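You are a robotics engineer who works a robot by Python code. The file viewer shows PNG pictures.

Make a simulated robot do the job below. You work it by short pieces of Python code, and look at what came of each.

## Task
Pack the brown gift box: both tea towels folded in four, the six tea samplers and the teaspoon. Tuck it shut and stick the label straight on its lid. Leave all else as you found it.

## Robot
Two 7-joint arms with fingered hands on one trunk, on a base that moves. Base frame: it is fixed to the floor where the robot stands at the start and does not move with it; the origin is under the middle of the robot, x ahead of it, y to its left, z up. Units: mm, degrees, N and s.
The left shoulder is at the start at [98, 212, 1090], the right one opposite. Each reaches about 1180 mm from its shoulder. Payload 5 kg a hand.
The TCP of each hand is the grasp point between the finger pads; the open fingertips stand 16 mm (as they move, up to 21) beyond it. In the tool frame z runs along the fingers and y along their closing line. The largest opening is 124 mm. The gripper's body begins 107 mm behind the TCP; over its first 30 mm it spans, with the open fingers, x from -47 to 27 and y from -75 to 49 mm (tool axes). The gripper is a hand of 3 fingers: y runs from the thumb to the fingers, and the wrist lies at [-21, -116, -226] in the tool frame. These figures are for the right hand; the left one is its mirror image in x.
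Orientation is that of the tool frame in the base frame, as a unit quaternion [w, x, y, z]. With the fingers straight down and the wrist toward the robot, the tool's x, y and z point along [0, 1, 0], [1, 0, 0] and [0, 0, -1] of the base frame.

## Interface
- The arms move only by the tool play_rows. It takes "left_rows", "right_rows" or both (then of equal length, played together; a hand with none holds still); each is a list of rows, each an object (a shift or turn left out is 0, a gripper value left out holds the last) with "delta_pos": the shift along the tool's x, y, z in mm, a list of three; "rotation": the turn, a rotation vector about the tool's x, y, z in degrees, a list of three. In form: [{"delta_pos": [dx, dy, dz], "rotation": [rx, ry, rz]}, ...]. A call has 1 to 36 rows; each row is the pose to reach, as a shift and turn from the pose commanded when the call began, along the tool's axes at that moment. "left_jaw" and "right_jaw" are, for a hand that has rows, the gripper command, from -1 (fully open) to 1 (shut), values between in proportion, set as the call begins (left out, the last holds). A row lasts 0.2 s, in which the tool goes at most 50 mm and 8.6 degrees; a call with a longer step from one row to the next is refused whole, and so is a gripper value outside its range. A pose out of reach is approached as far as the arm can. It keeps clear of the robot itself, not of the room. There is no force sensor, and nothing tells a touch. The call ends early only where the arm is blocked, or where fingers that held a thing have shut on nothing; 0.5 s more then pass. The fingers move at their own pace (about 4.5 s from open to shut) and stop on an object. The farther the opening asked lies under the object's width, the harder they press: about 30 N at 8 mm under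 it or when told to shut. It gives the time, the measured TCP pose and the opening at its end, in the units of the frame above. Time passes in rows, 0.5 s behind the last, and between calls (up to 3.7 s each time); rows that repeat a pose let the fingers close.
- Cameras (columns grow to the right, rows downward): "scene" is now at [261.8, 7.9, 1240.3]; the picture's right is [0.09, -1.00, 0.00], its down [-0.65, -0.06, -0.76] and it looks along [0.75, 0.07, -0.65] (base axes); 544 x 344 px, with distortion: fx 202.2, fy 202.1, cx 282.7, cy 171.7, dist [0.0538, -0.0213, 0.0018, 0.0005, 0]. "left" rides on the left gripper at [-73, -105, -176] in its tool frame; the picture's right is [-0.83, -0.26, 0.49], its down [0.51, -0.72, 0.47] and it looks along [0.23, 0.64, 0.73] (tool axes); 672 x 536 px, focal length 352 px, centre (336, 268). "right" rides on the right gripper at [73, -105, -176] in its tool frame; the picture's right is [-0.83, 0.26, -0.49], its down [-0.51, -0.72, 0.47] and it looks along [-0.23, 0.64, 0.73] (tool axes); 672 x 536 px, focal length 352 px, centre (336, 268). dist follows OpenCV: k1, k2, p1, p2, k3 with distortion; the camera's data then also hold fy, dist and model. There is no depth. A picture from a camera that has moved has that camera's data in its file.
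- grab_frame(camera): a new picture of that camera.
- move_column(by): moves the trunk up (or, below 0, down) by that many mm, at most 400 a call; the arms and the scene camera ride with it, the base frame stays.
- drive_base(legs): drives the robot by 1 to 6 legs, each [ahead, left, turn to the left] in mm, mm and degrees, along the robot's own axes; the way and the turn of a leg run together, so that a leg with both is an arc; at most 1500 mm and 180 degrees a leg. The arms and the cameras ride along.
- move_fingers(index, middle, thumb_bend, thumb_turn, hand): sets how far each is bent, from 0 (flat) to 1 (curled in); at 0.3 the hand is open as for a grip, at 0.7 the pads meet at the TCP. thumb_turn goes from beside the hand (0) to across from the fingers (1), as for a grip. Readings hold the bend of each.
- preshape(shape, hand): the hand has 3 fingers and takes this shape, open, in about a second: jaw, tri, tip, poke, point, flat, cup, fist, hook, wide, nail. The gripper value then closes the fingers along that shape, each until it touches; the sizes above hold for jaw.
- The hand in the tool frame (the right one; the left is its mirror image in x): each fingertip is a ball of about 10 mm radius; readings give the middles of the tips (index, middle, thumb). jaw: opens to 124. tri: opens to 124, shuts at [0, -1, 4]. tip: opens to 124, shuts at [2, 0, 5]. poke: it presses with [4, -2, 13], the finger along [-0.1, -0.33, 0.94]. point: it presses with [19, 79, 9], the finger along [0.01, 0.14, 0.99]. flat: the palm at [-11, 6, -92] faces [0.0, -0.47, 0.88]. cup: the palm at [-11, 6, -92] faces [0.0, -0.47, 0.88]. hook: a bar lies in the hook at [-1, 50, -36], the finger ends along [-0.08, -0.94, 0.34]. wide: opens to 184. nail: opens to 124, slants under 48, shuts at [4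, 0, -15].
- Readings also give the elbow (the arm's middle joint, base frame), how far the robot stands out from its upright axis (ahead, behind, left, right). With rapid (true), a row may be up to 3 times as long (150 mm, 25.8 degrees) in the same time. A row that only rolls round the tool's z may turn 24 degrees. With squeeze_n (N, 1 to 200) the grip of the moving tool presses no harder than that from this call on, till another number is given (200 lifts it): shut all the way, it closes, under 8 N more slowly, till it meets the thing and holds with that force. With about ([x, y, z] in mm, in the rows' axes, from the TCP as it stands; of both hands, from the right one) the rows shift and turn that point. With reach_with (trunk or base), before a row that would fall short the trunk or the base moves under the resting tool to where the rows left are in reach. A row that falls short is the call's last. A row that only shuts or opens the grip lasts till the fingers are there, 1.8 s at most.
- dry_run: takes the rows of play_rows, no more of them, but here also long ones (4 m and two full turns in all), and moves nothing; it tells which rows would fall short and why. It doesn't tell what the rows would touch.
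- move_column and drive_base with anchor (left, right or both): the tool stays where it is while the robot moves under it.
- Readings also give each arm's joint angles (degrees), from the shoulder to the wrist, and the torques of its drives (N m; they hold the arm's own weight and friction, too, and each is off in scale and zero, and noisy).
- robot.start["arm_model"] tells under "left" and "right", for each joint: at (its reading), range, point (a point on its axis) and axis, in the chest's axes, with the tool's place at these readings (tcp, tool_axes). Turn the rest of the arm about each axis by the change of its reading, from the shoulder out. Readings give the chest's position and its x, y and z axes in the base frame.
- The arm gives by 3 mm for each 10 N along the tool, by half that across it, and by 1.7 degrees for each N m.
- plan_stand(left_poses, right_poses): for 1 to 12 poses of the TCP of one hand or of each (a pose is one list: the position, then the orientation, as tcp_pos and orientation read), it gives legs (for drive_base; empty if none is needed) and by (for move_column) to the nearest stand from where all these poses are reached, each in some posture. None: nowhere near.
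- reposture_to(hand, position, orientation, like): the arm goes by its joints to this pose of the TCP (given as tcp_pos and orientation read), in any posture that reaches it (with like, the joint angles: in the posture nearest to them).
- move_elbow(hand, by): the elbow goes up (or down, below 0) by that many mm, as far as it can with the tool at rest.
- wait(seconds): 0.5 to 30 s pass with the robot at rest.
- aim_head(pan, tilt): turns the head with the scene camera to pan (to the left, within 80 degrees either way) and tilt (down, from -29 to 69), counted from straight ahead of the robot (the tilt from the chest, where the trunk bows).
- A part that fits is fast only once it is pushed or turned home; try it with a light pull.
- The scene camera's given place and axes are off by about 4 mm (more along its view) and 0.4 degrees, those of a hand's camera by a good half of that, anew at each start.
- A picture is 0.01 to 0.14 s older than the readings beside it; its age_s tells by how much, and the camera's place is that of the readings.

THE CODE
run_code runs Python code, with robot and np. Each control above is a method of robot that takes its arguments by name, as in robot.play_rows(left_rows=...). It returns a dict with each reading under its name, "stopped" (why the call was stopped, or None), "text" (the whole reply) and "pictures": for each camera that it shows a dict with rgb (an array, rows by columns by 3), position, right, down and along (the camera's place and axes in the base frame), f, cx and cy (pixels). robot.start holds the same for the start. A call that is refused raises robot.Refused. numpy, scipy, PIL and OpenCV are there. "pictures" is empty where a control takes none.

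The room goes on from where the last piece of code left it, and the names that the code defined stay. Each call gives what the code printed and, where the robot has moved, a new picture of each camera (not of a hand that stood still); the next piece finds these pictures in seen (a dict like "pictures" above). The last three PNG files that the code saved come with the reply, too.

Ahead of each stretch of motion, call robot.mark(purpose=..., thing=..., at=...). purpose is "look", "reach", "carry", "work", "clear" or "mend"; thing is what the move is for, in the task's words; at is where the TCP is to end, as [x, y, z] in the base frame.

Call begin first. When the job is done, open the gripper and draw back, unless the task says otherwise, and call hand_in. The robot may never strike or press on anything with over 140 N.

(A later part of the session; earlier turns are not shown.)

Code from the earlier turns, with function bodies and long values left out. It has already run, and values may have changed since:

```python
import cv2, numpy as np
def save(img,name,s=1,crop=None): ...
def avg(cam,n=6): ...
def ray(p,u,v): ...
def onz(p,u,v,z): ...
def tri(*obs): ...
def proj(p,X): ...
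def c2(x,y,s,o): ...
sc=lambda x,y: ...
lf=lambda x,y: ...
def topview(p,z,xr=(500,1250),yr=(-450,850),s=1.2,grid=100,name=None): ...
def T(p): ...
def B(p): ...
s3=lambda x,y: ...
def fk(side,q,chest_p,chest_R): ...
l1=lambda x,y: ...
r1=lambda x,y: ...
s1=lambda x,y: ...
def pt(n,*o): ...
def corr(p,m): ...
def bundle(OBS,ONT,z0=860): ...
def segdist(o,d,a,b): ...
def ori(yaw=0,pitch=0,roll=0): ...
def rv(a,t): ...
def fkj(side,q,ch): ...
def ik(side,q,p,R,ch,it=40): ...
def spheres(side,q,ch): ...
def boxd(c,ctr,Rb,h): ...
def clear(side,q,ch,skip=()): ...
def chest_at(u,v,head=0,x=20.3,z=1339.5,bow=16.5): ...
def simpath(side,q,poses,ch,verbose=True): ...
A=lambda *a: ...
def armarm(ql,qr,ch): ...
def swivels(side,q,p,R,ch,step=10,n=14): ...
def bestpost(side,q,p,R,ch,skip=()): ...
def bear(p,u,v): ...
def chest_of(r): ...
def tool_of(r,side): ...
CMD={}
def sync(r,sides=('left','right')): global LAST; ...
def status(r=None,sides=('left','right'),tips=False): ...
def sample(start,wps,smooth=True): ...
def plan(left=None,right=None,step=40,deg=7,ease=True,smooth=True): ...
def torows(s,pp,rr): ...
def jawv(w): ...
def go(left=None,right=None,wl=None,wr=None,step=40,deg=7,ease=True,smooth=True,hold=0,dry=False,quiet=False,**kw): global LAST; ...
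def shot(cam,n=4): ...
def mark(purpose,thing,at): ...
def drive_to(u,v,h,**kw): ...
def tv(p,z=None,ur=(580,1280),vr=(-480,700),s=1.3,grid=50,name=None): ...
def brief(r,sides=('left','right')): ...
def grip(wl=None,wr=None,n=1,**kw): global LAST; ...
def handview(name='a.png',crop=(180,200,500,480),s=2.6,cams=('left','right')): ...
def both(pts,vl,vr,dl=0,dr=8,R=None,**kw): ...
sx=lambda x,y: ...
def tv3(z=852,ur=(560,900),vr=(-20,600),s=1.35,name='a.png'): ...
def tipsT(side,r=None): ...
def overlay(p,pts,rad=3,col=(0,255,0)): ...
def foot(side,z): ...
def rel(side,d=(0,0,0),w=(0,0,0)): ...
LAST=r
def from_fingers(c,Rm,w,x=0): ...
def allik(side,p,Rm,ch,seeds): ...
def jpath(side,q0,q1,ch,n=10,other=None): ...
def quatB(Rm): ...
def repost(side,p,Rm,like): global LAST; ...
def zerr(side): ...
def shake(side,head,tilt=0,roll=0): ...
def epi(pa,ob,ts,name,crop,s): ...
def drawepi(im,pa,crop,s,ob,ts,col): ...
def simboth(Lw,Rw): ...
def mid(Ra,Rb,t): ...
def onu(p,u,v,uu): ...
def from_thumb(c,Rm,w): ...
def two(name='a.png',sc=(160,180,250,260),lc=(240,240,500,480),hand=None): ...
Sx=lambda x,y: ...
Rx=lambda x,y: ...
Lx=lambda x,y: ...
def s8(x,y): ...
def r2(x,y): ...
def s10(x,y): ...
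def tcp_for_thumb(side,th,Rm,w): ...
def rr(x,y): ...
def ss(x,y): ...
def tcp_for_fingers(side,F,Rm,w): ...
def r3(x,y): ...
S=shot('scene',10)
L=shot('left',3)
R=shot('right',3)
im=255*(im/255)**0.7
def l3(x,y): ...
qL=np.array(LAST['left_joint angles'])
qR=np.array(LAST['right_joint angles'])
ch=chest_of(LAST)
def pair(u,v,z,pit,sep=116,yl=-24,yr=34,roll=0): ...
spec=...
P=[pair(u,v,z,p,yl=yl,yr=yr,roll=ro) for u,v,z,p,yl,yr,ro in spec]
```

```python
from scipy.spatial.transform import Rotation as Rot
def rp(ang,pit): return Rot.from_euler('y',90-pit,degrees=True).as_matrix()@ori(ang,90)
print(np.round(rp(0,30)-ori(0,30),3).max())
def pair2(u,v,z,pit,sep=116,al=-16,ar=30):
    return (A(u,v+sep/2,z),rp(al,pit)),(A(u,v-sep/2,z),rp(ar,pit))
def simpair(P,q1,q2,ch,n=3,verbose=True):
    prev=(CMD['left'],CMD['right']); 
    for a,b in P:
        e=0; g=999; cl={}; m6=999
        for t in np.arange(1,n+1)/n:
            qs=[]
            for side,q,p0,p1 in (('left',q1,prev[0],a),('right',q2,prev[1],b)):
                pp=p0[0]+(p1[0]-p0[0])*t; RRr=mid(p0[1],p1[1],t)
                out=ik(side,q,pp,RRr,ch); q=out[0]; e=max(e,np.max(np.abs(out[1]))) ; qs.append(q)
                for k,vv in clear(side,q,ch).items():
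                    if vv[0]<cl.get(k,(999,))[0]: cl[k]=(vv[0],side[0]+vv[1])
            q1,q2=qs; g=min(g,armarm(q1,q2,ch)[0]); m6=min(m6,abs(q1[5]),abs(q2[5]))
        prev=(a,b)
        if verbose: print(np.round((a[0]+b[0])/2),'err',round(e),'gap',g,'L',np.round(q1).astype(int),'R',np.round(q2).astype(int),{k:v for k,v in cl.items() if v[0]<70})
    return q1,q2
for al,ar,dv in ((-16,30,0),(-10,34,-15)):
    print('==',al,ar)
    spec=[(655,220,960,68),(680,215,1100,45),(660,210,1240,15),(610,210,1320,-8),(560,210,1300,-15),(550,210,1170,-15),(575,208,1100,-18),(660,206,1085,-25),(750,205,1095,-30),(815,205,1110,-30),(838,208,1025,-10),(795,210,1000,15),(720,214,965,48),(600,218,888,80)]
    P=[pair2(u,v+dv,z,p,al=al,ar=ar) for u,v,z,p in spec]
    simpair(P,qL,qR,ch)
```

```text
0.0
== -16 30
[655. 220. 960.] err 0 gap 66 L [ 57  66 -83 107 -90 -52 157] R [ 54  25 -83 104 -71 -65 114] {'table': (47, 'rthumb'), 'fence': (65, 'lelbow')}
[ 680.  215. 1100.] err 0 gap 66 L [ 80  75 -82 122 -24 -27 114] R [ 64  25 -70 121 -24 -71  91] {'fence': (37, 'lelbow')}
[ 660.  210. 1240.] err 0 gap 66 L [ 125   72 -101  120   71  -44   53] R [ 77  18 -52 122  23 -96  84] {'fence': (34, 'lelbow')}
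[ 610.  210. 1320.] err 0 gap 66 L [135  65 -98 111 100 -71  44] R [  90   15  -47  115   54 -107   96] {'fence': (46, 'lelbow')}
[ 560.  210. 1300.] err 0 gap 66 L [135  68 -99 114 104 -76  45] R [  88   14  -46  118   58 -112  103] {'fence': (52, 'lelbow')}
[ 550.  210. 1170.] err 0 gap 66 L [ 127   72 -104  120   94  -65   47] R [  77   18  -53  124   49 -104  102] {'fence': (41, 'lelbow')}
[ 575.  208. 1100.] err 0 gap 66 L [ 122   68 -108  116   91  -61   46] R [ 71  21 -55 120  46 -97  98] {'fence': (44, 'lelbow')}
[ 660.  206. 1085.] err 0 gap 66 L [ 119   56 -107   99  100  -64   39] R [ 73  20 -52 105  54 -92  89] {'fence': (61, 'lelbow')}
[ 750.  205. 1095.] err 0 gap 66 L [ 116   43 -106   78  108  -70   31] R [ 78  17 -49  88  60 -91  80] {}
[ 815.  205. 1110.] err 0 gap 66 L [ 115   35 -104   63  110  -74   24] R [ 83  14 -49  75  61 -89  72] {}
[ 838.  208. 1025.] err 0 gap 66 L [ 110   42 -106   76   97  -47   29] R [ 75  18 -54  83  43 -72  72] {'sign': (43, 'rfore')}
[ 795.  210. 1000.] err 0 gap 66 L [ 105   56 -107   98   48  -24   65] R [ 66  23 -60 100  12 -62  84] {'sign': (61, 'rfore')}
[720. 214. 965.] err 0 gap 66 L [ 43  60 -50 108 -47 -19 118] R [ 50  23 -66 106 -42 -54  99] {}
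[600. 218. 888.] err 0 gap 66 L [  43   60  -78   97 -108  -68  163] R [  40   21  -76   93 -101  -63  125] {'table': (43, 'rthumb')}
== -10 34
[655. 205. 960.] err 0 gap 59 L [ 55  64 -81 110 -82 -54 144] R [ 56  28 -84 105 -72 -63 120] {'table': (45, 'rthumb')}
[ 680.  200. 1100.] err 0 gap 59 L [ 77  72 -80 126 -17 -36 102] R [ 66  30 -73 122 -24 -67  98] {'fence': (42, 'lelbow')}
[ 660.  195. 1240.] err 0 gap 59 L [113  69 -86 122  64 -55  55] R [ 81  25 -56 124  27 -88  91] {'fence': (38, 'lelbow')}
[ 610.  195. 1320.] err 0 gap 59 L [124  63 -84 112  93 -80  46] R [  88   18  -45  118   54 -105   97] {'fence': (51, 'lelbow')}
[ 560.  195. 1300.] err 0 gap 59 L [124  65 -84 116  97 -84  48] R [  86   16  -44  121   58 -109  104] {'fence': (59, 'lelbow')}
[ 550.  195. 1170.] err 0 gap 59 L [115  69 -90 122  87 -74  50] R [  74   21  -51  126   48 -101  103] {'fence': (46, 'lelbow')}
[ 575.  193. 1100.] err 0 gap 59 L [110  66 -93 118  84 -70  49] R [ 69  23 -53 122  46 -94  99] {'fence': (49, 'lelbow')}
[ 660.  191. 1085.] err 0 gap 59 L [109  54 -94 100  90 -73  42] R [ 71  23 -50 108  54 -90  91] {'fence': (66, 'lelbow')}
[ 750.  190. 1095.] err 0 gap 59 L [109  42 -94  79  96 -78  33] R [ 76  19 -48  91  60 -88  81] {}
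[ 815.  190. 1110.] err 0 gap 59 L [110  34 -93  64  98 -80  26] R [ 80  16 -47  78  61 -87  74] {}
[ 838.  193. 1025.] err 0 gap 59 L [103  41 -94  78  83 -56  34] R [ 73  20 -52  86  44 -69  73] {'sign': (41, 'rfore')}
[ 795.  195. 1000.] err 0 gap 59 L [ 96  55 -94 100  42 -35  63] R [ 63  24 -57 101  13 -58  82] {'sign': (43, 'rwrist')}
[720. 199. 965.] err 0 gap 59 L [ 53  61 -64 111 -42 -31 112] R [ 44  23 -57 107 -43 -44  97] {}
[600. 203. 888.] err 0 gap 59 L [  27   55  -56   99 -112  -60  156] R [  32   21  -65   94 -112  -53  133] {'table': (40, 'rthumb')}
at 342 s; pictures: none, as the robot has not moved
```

```python
mark("mend","red tea towel",(590,210,1315))
spec=[(655,220,962,68),(685,215,1100,45),(665,210,1240,15),(590,210,1318,-8)]
P=[pair2(u,v,z,p,al=-12,ar=30) for u,v,z,p in spec]
print(go(left=[p[0] for p in P],right=[p[1] for p in P],dry=True)['text'][:200])
r=go(left=[p[0] for p in P],right=[p[1] for p in P],step=32,deg=6)
S=shot('scene',4)
S=shot('scene',6); L=shot('left',3); R=shot('right',3)
save(S['rgb'],'s.png',6,(190,60,330,210))
```

```text
15 rows: every row is in reach
every row is in reach
left fingertips at the last pose, as now bent (base frame): [[527.0, 371.0, 1316.0], [527.0, 396.0, 1307.0], [513.0, 384.0, 1315.0]]
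right fingertips at the last pose, as now ben
t 346.9 stopped None base [39.7, -76.8, 20.9] chest [  41.7  -79.3 1339.3]
left tcp [ 589.2  267.6 1317.8] err [-0.8 -0.4 -0.2] [ 0.  -0.1  0. ] w 0.0 elb [ 159.9  584.9 1421.9] q [130.  66. -90. 114.  96. -76.  45.] {'fence': (55, 'elbow'), 'sign': (433, 'knuckle'), 'flaps': (547, 'knuckle')}
right tcp [ 588.7  151.4 1318.3] err [-1.3 -0.6  0.3] [-0.3 -0.1 -0. ] w 0.0 elb [ 565.7 -329.3 1254.9] q [  94.   18.  -51.  118.   57. -105.  101.] {'sign': (172, 'elbow'), 'bfront': (330, 'elbow'), 'bright': (335, 'elbow')}
at 349 s; pictures: scene, right, left, s.png
```

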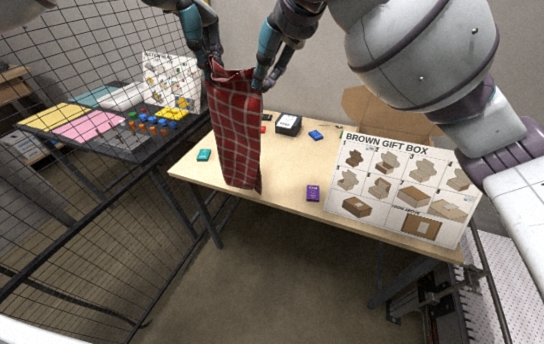

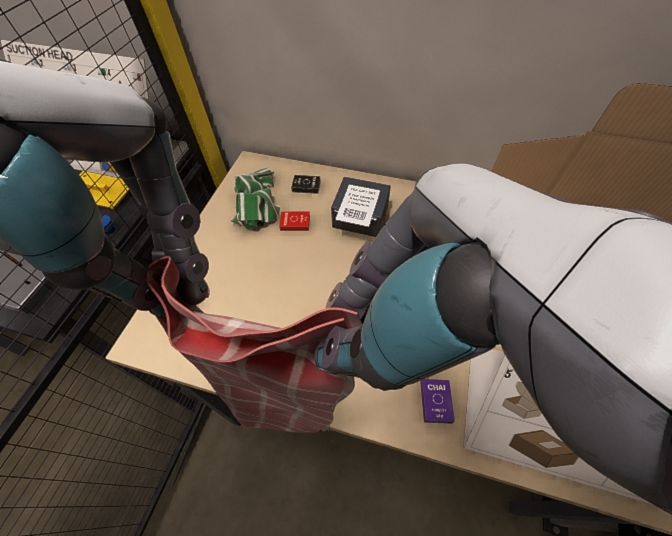

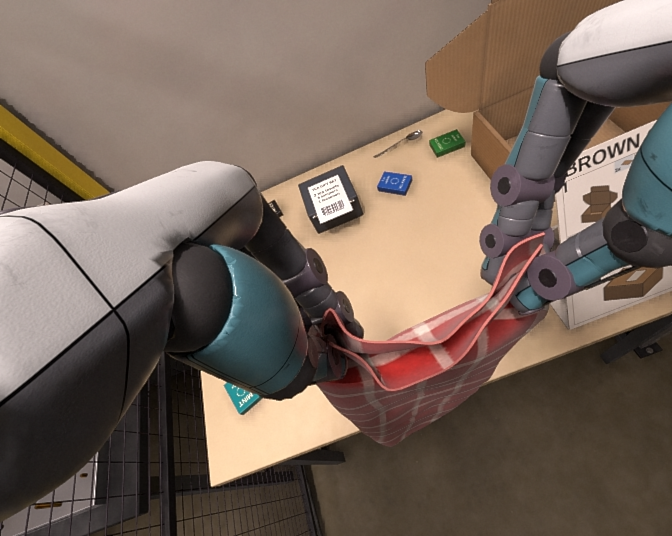

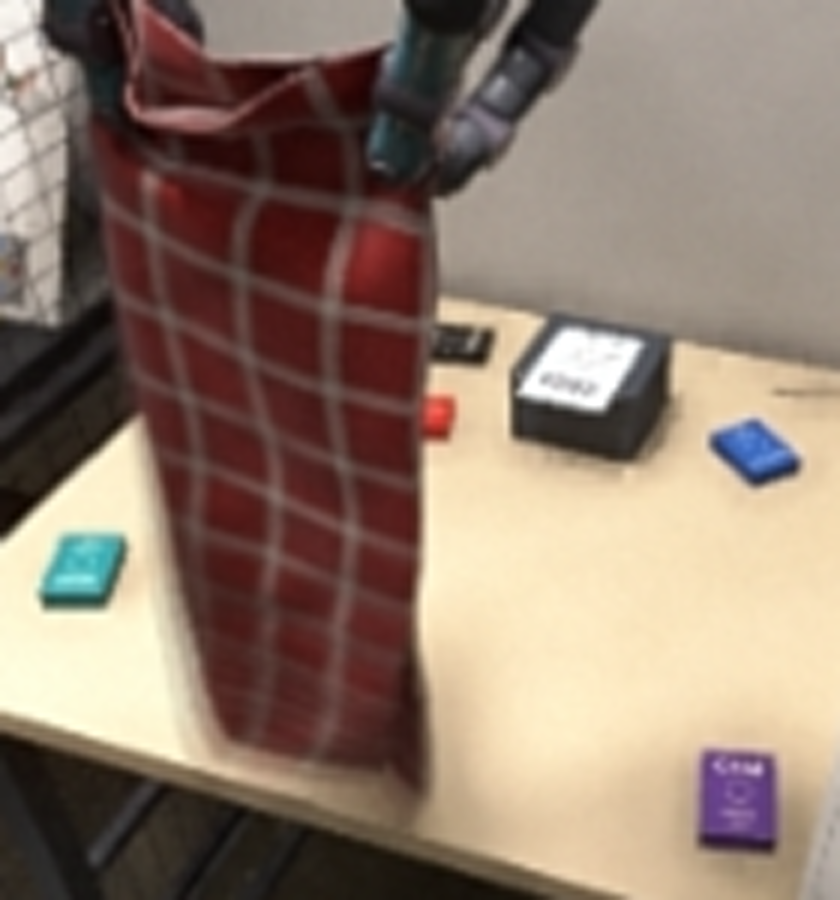

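```python
S=shot('scene',1); S=shot('scene',1)
save(S['rgb'],'s.png',12,(210,140,280,205))
print(LAST['t'])
```

```text
346.9
at 353 s; pictures: s.png
```

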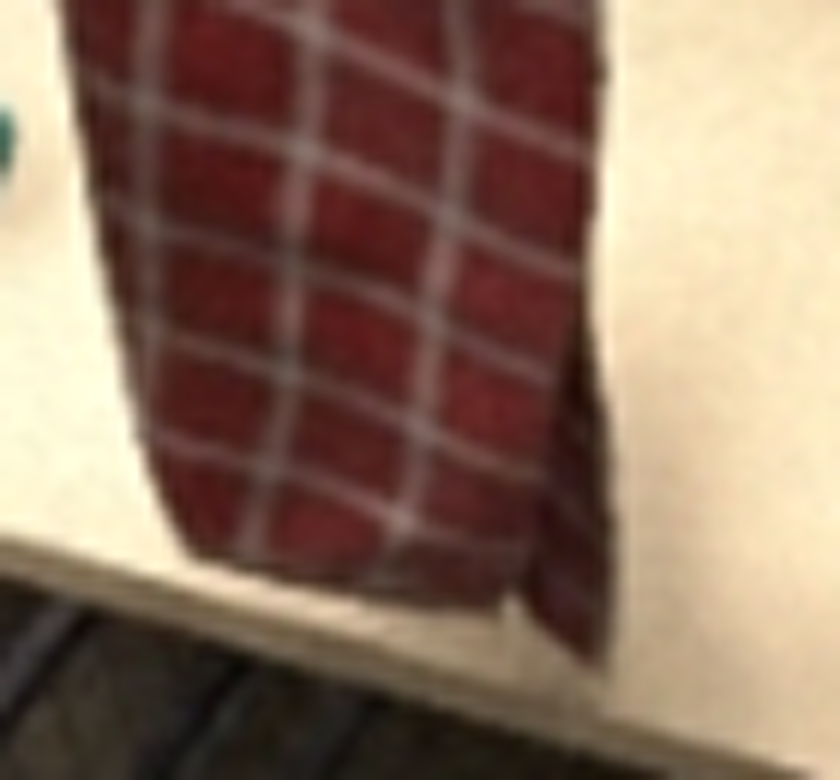

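```python
mark("work","red tea towel",(800,205,1105))
spec=[(562,210,1298,-8,120),(550,210,1170,-12,121),(575,208,1100,-18,121),(660,206,1085,-26,121),(750,205,1095,-32,121),(800,205,1105,-34,121)]
P=[pair2(u,v,z,p,sep=s,al=-12,ar=30) for u,v,z,p,s in spec]
print(go(left=[p[0] for p in P],right=[p[1] for p in P],dry=True)['text'][:100])
r=go(left=[p[0] for p in P],right=[p[1] for p in P],step=26)
S=shot('scene',8); L=shot('left',3); R=shot('right',3)
save(S['rgb'],'s.png',8,(195,125,305,235))
```

```text
13 rows: every row is in reach
every row is in reach
left fingertips at the last pose, as now bent (base frame): [[733.0, 409.0, 11
t 357.9 stopped None base [39.7, -76.8, 20.9] chest [  41.7  -79.4 1339.2]
left tcp [ 799.7  264.2 1105.1] err [-0.3 -1.3  0.1] [-0.3  0.2 -0.2] w 0.0 elb [ 395.   437.1 1366.2] q [112.  34. -98.  62. 105. -81.  24.] {'fence': (202, 'elbow'), 'disp': (244, 'knuckle'), 'sign': (315, 'knuckle')}
right tcp [ 797.5  144.8 1104.6] err [-2.5  0.3 -0.4] [-0.1  0.2  0. ] w 0.0 elb [ 552.6 -327.9 1196.9] q [ 87.  18. -58.  76.  72. -85.  76.] {'sign': (88, 'fore'), 'flaps': (202, 'knuckle'), 'bfront': (236, 'knuckle')}
at 359 s; pictures: scene, right, left, s.png
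```

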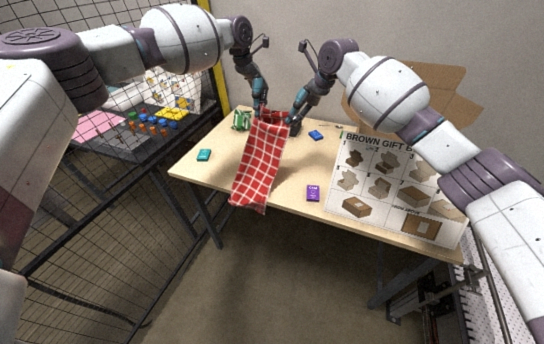

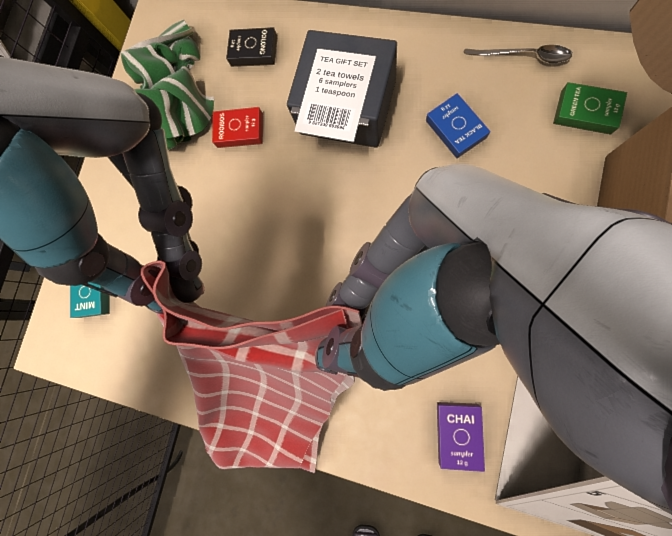

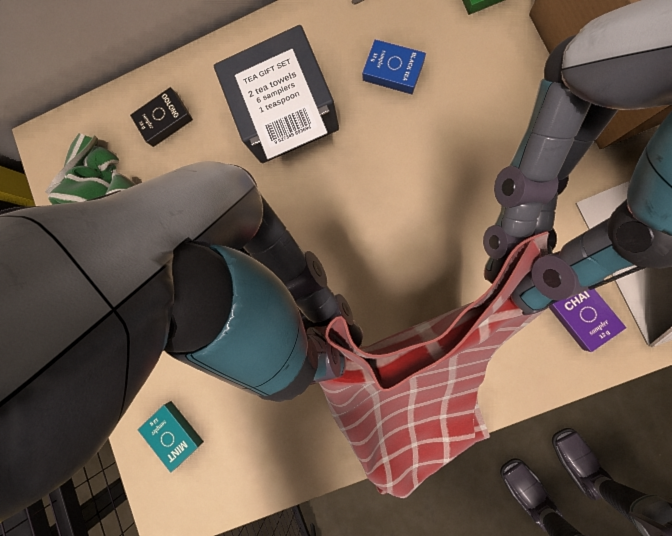

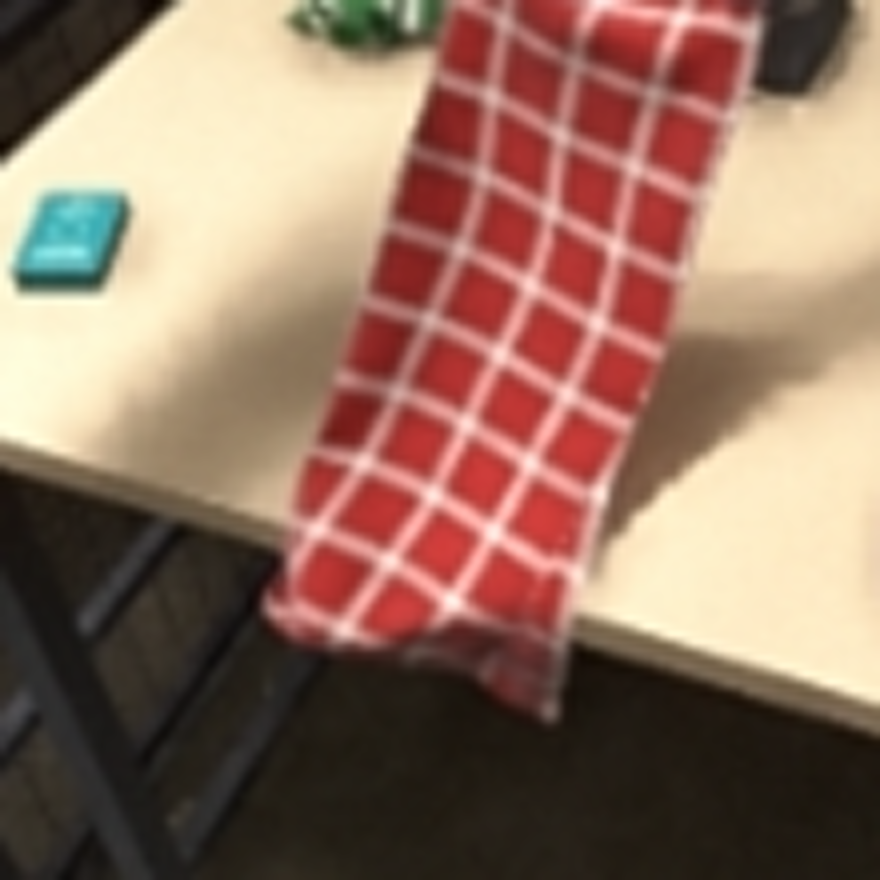

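```python
L=shot('left',6); R=shot('right',6); S=shot('scene',12)
save(R['rgb'],'r.png',6,(170,340,370,490))
save(L['rgb'],'l.png',6,(320,370,520,510))
tv(S,853,(540,800),(90,370),3.5,25,'tvs.png')
Rkeep=R; Lkeep=L
```

```text
at 359 s; pictures: r.png, l.png, tvs.png
```

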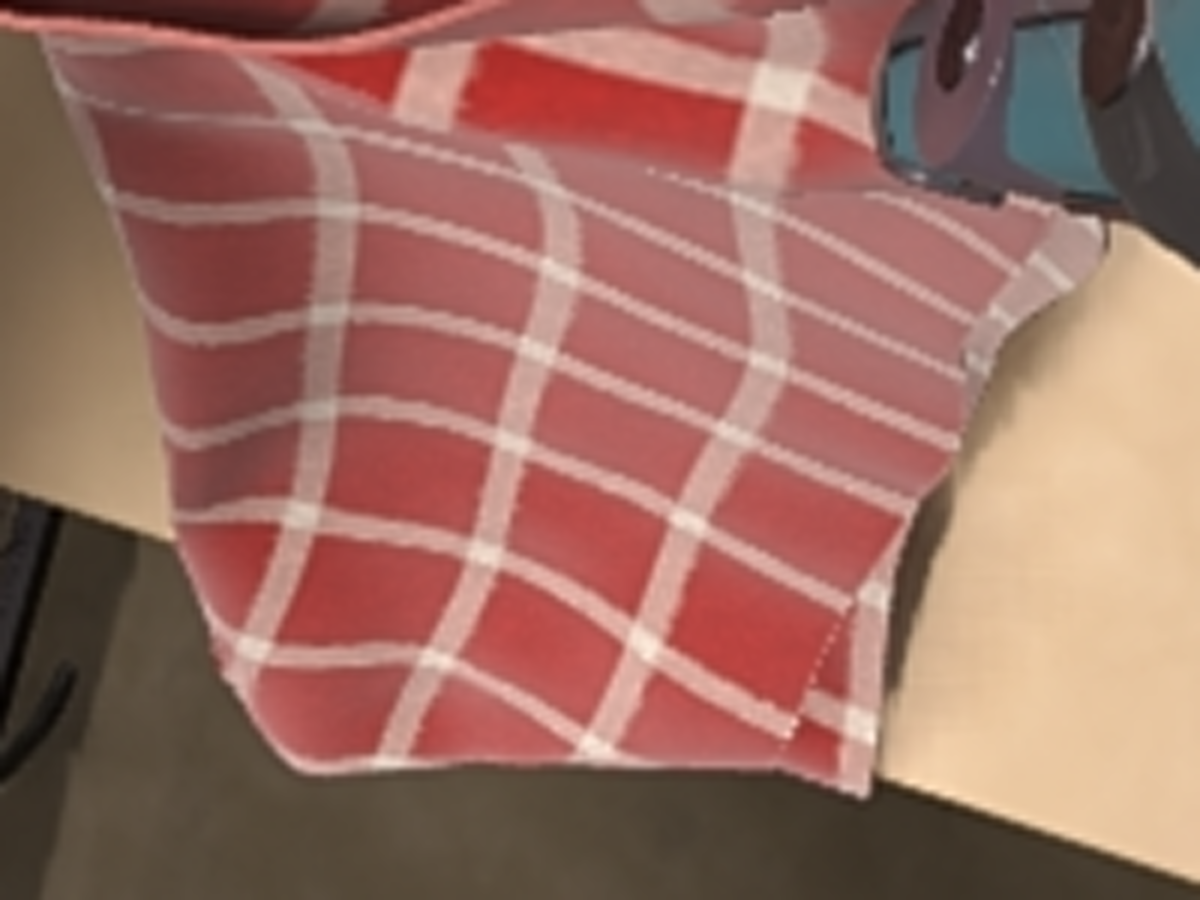

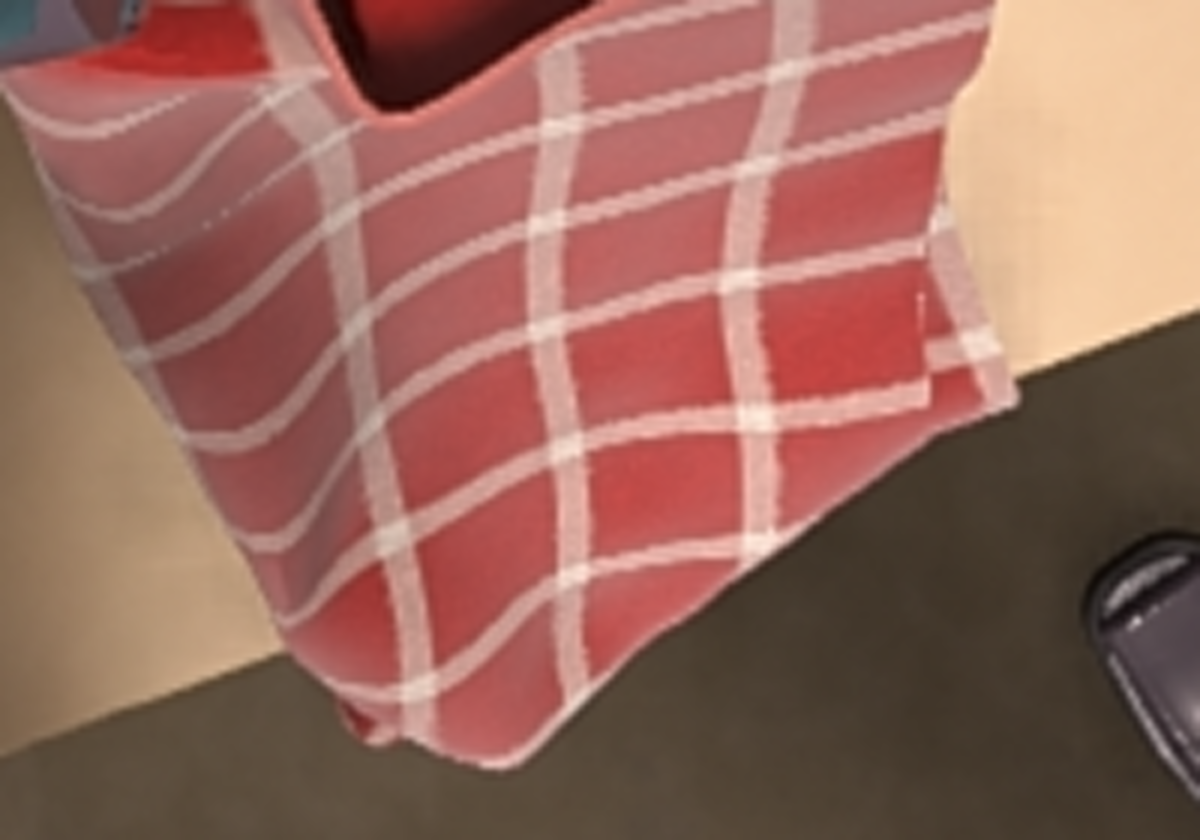

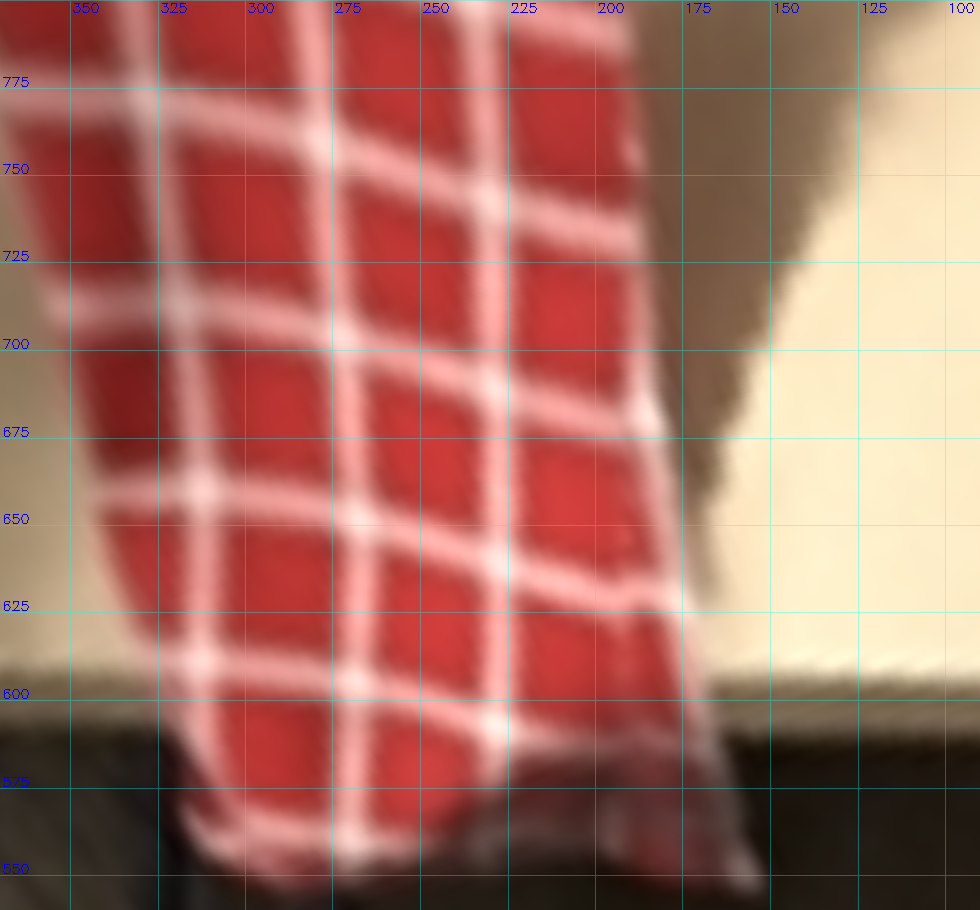

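```python
from datetime import datetime
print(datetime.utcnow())
status()
import inspect
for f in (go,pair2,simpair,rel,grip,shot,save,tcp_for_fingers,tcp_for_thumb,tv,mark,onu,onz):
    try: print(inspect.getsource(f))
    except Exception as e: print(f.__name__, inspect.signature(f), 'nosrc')
S=shot('scene',3); L=shot('left',3); Rr=shot('right',3)
save(S,'s.png',2); save(L,'l.png',1.5); save(Rr,'r.png',1.5)
```

```text
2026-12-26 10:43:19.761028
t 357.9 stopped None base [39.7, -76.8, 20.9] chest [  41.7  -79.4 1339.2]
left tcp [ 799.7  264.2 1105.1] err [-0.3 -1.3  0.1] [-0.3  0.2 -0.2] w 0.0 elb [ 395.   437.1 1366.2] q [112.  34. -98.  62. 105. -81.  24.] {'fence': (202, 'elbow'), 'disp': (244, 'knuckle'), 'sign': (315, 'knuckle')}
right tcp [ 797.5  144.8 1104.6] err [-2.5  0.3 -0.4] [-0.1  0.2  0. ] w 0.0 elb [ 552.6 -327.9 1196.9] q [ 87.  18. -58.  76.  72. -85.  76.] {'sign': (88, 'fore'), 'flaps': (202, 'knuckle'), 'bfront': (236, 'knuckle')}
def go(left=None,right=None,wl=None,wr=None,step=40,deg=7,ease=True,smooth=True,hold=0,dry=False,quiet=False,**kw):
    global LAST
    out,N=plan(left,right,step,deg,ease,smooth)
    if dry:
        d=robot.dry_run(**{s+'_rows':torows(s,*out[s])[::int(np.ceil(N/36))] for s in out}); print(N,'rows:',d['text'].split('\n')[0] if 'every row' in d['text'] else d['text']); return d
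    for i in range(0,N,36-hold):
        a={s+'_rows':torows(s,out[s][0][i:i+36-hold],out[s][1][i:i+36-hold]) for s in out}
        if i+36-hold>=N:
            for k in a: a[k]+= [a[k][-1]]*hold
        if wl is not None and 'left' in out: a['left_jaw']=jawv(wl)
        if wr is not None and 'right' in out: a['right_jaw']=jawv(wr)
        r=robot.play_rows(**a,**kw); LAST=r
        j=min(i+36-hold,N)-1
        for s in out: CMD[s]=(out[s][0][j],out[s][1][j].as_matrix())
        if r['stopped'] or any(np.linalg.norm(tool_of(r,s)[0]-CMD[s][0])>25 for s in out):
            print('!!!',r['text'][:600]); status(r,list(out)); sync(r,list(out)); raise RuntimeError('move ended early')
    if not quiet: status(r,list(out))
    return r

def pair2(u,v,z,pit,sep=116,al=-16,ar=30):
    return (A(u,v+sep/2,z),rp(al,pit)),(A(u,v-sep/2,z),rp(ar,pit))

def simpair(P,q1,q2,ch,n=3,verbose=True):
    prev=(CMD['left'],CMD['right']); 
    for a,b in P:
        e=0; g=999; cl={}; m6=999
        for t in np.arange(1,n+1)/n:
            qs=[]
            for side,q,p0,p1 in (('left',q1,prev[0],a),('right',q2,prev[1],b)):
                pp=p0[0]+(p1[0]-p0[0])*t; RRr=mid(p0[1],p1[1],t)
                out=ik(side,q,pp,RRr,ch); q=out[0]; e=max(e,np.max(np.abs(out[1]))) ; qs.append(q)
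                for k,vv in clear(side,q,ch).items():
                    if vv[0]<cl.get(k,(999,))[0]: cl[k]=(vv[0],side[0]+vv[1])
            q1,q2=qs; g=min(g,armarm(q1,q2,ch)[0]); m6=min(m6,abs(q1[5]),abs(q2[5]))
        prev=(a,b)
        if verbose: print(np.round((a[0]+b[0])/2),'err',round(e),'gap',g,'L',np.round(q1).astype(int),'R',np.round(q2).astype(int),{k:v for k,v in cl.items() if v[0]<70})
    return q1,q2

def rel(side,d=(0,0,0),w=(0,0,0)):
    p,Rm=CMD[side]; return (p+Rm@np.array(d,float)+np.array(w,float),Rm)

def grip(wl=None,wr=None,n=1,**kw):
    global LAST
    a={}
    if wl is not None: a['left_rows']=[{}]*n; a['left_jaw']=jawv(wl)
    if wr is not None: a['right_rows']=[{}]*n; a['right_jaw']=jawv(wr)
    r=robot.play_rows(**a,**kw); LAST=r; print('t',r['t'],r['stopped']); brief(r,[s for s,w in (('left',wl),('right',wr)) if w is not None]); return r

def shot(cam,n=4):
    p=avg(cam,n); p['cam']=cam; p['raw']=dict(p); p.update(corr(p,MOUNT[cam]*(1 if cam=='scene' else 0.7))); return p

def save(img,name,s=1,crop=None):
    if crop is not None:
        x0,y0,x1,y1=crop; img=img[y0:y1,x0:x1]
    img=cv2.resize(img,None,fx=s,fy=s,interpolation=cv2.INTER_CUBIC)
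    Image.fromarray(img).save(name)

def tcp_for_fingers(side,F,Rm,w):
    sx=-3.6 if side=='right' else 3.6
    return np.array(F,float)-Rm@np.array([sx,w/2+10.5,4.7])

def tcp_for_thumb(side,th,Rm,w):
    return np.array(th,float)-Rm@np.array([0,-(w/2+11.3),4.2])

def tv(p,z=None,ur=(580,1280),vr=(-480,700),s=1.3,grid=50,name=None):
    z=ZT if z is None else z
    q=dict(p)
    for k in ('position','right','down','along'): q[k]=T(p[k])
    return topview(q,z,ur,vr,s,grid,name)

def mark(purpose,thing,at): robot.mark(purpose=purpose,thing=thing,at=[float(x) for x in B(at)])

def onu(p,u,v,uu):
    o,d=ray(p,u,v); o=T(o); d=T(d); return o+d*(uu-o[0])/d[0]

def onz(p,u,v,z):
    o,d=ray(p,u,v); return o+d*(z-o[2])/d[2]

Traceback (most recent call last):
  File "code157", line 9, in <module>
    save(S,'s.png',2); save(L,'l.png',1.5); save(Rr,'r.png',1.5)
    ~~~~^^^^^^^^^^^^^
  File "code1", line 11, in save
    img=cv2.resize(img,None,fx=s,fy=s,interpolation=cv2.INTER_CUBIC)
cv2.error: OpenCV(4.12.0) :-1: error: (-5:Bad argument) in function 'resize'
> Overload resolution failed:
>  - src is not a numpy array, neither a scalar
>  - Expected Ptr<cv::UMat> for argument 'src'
at 359 s; pictures: none, as the robot has not moved
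```

```python
save(S['rgb'],'s.png',2.5); save(L['rgb'],'l.png',1.5); save(Rr['rgb'],'r.png',1.5)
```

```text
at 359 s; pictures: s.png, l.png, r.png
```

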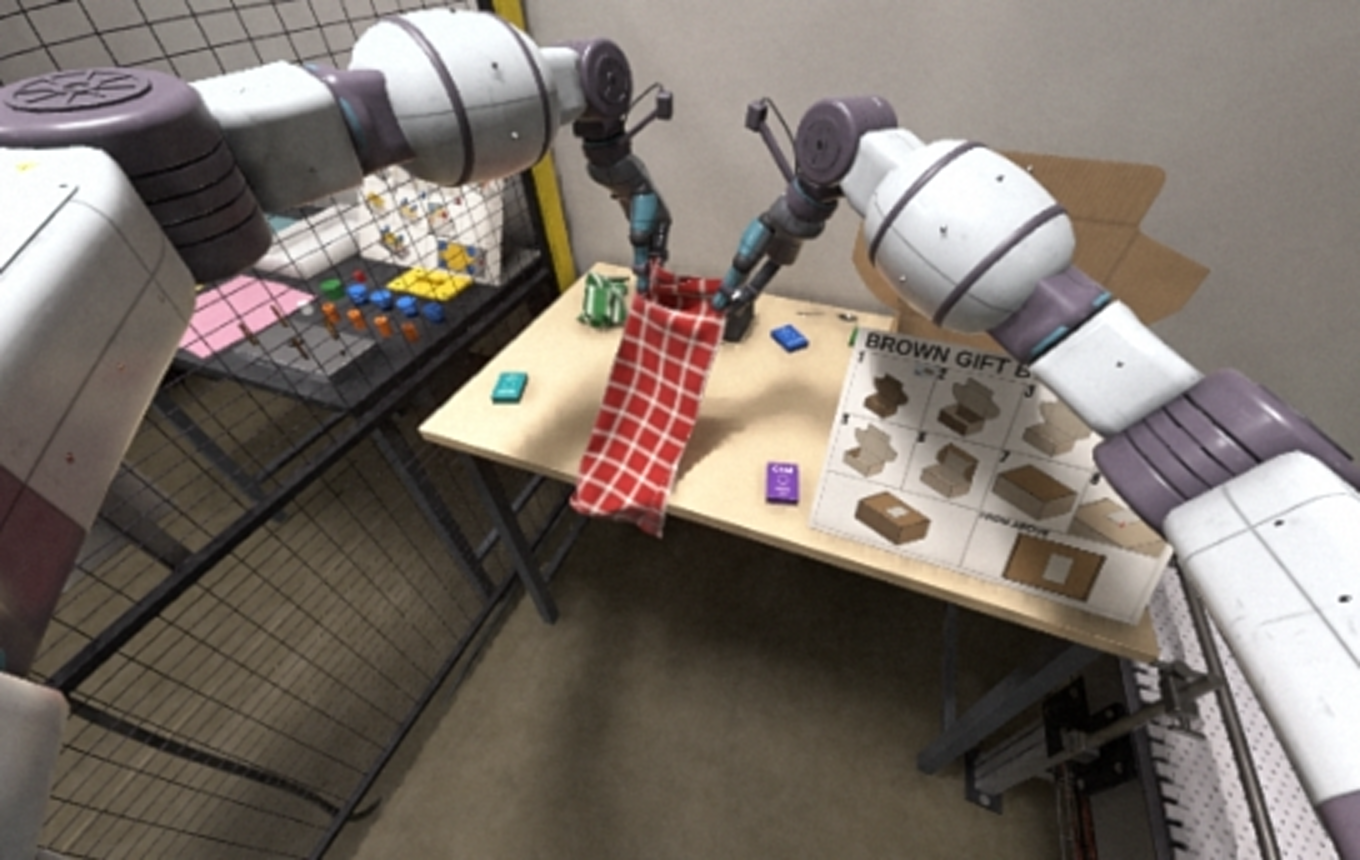

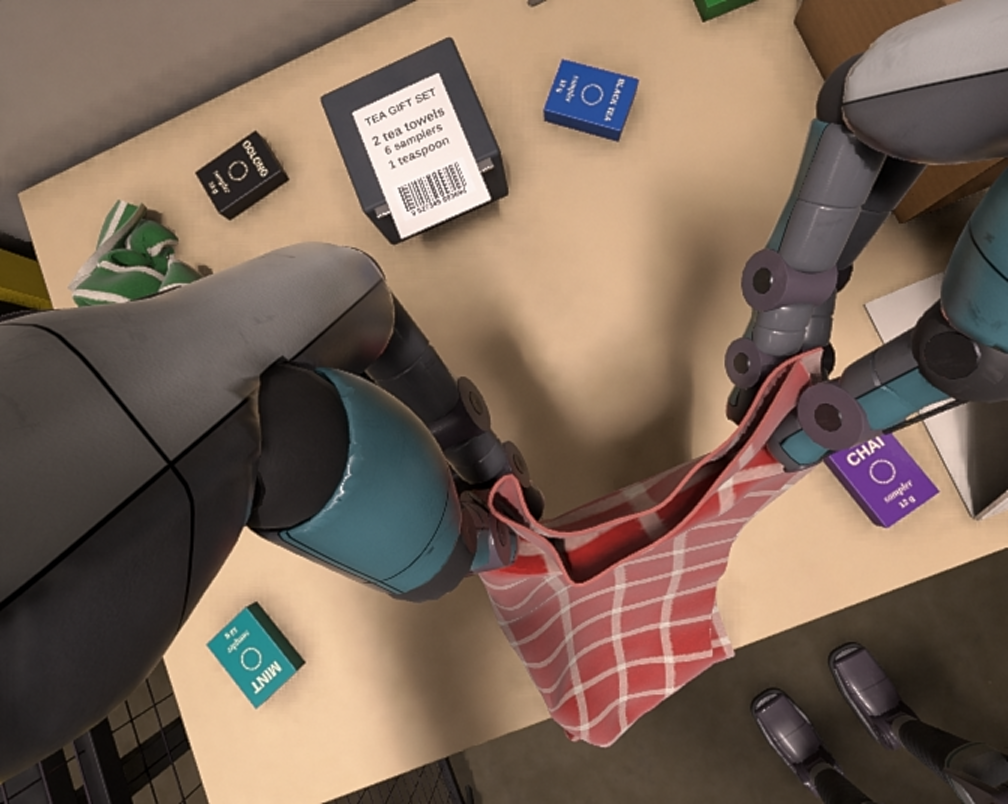

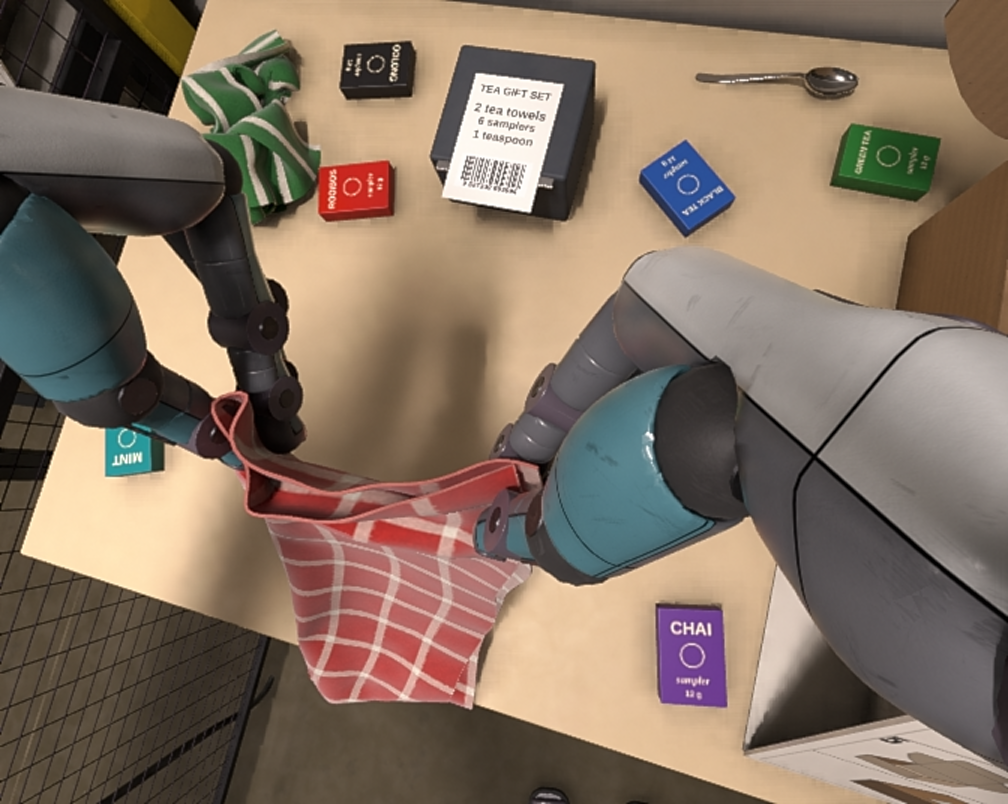

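```python
qL=np.array(LAST['left_joint angles']); qR=np.array(LAST['right_joint angles']); ch=chest_of(LAST)
spec=[(842,222,1100,-30),(865,226,1045,-20),(850,228,1010,-5),(795,232,1000,15),(720,238,965,48),(600,248,888,80)]
P=[pair2(u,v,z,p,121,-12,30) for u,v,z,p in spec]
simpair(P,qL,qR,ch)
```

```text
[ 842.  222. 1100.] err 0 gap 57 L [111  31 -98  54 104 -78  19] R [ 89  14 -59  68  69 -81  72] {}
[ 865.  226. 1045.] err 0 gap 57 L [107  34 -98  59  99 -65  20] R [ 86  15 -62  70  60 -71  71] {'sign': (45, 'rfore')}
[ 850.  228. 1010.] err 0 gap 57 L [ 105   44 -100   77   87  -46   30] R [ 81  20 -67  82  43 -62  79] {'sign': (38, 'rfore')}
[ 795.  232. 1000.] err 0 gap 57 L [ 100   57 -100   98   49  -29   59] R [ 74  24 -71  98  14 -61  93] {'sign': (57, 'rfore')}
[720. 238. 965.] err 0 gap 57 L [ 44  62 -52 108 -45 -21 115] R [ 61  24 -78 104 -40 -61 107] {'fence': (66, 'lelbow')}
[600. 248. 888.] err 0 gap 57 L [  20   54  -44   96 -121  -56  168] R [ 51  19 -90  91 -91 -74 123] {'table': (43, 'rthumb')}
at 359 s; pictures: none, as the robot has not moved
```

```python
mark('work','red tea towel',(858,226,1050))
P=[pair2(u,v,z,p,121,-12,30) for u,v,z,p in [(836,220,1102,-30),(858,226,1058,-22)]]
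go(left=[a for a,b in P],right=[b for a,b in P],step=18,deg=4)
S=shot('scene',3); L=shot('left',3); Rr=shot('right',3)
save(S['rgb'],'s.png',6,(190,90,340,240)); save(L['rgb'],'l.png',1.5); save(Rr['rgb'],'r.png',1.5)
```

```text
t 360.6 stopped None base [39.7, -76.8, 20.9] chest [  41.2  -79.5 1339.9]
left tcp [ 857.5  285.2 1059.2] err [-0.5 -1.3  1.2] [-0.1 -0.  -0.1] w 0.0 elb [ 396.7  435.8 1339.9] q [108.  34. -97.  59. 100. -67.  20.] {'disp': (193, 'knuckle'), 'fence': (204, 'elbow'), 'sign': (315, 'cam')}
right tcp [ 855.8  166.5 1058.9] err [-2.2  1.   0.9] [-0.   0.2  0.2] w 0.0 elb [ 550.7 -307.2 1189. ] q [ 86.  15. -62.  70.  62. -73.  71.] {'sign': (56, 'fore'), 'flaps': (173, 'knuckle'), 'disp': (193, 'knuckle')}
at 361 s; pictures: scene, right, left, s.png, l.png, r.png
```

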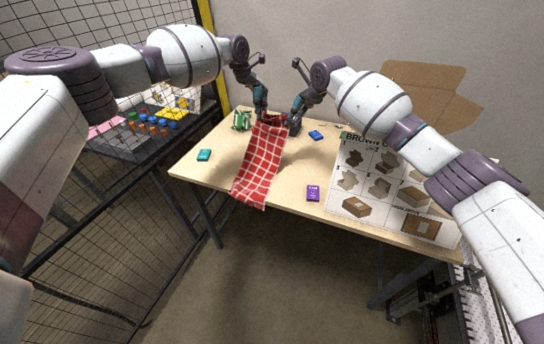

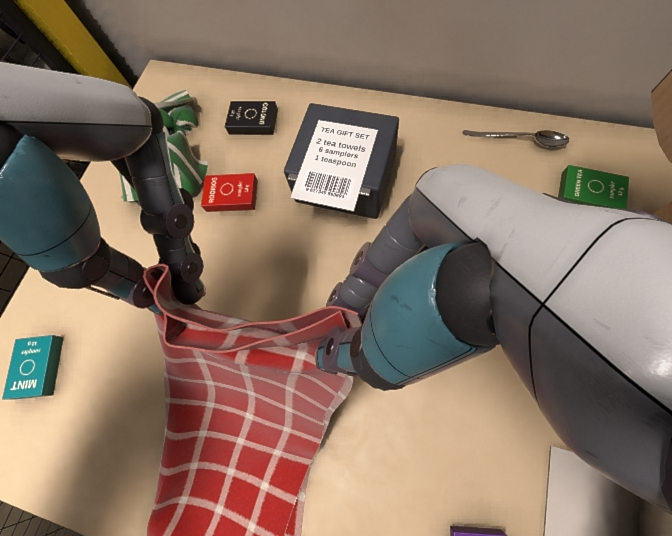

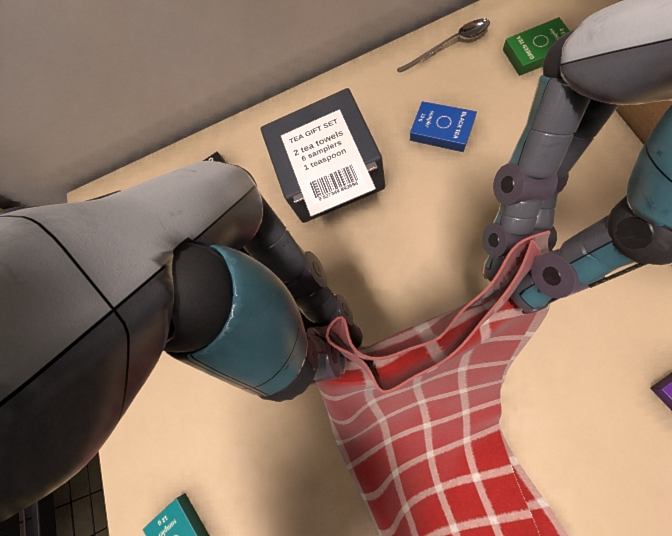

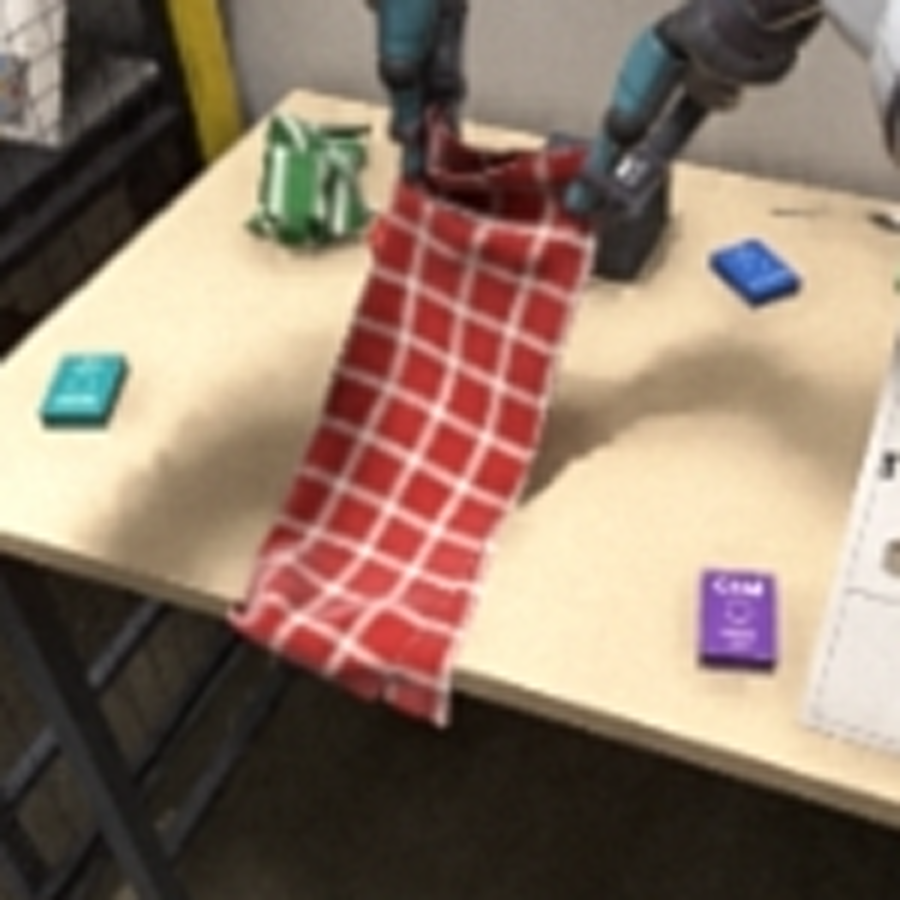

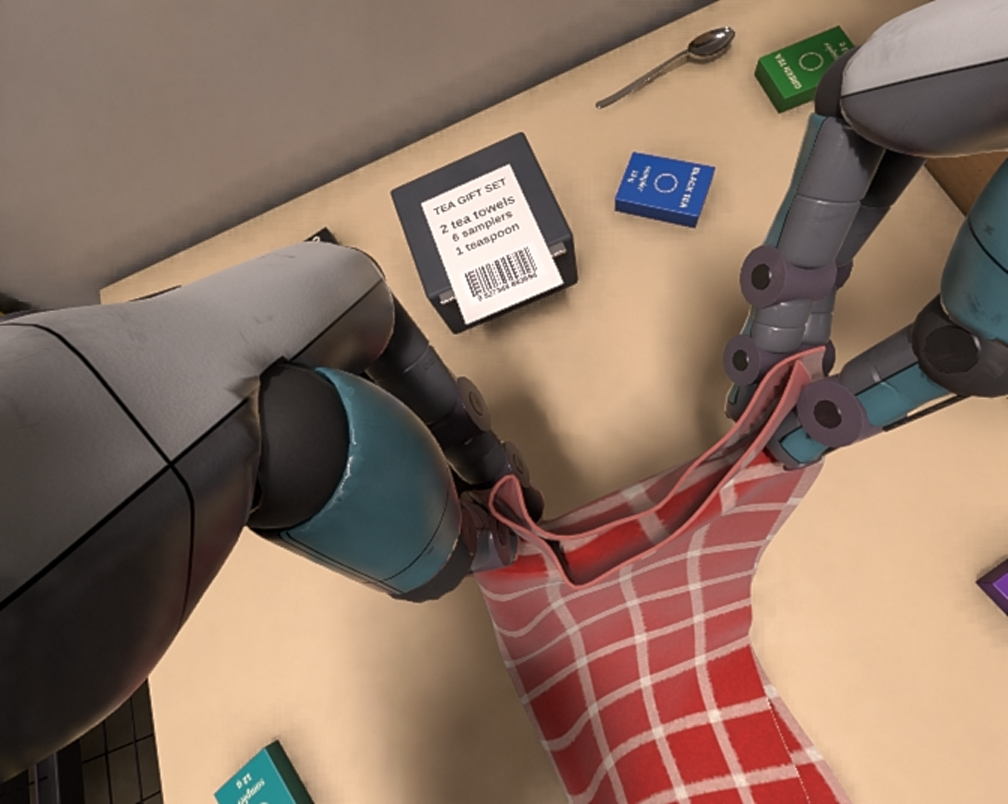

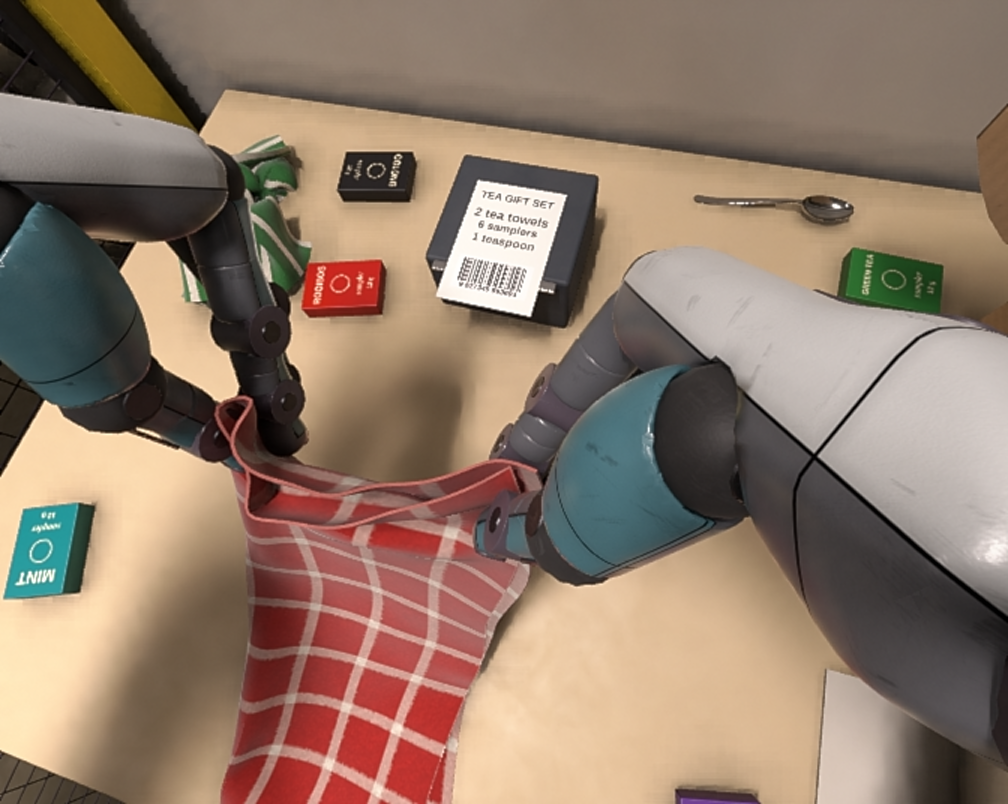

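```python
S=shot('scene',8)
a=tv(S,857,(540,860),(100,420),3,50,'a.png')
b=tv(Rr,857,(540,860),(100,420),3,50,'b.png')
for nm,(x,y) in dict(openCorner=(445,725),foldCorner=(230,615),mid=(340,675),c2=(375,700)).items():
    X=190+x/6-0.42; Y=90+y/6-0.42
    print(nm,[np.round(onu(S,X,Y,uu)) for uu in (600,585,570)])
```

```text
openCorner [array([600., 181., 791.]), array([585., 173., 816.]), array([570., 165., 842.])]
foldCorner [array([600., 337., 847.]), array([585., 323., 871.]), array([570., 310., 894.])]
mid [array([600., 258., 814.]), array([585., 247., 838.]), array([570., 237., 863.])]
c2 [array([600., 234., 796.]), array([585., 224., 821.]), array([570., 214., 846.])]
at 361 s; pictures: a.png, b.png
```

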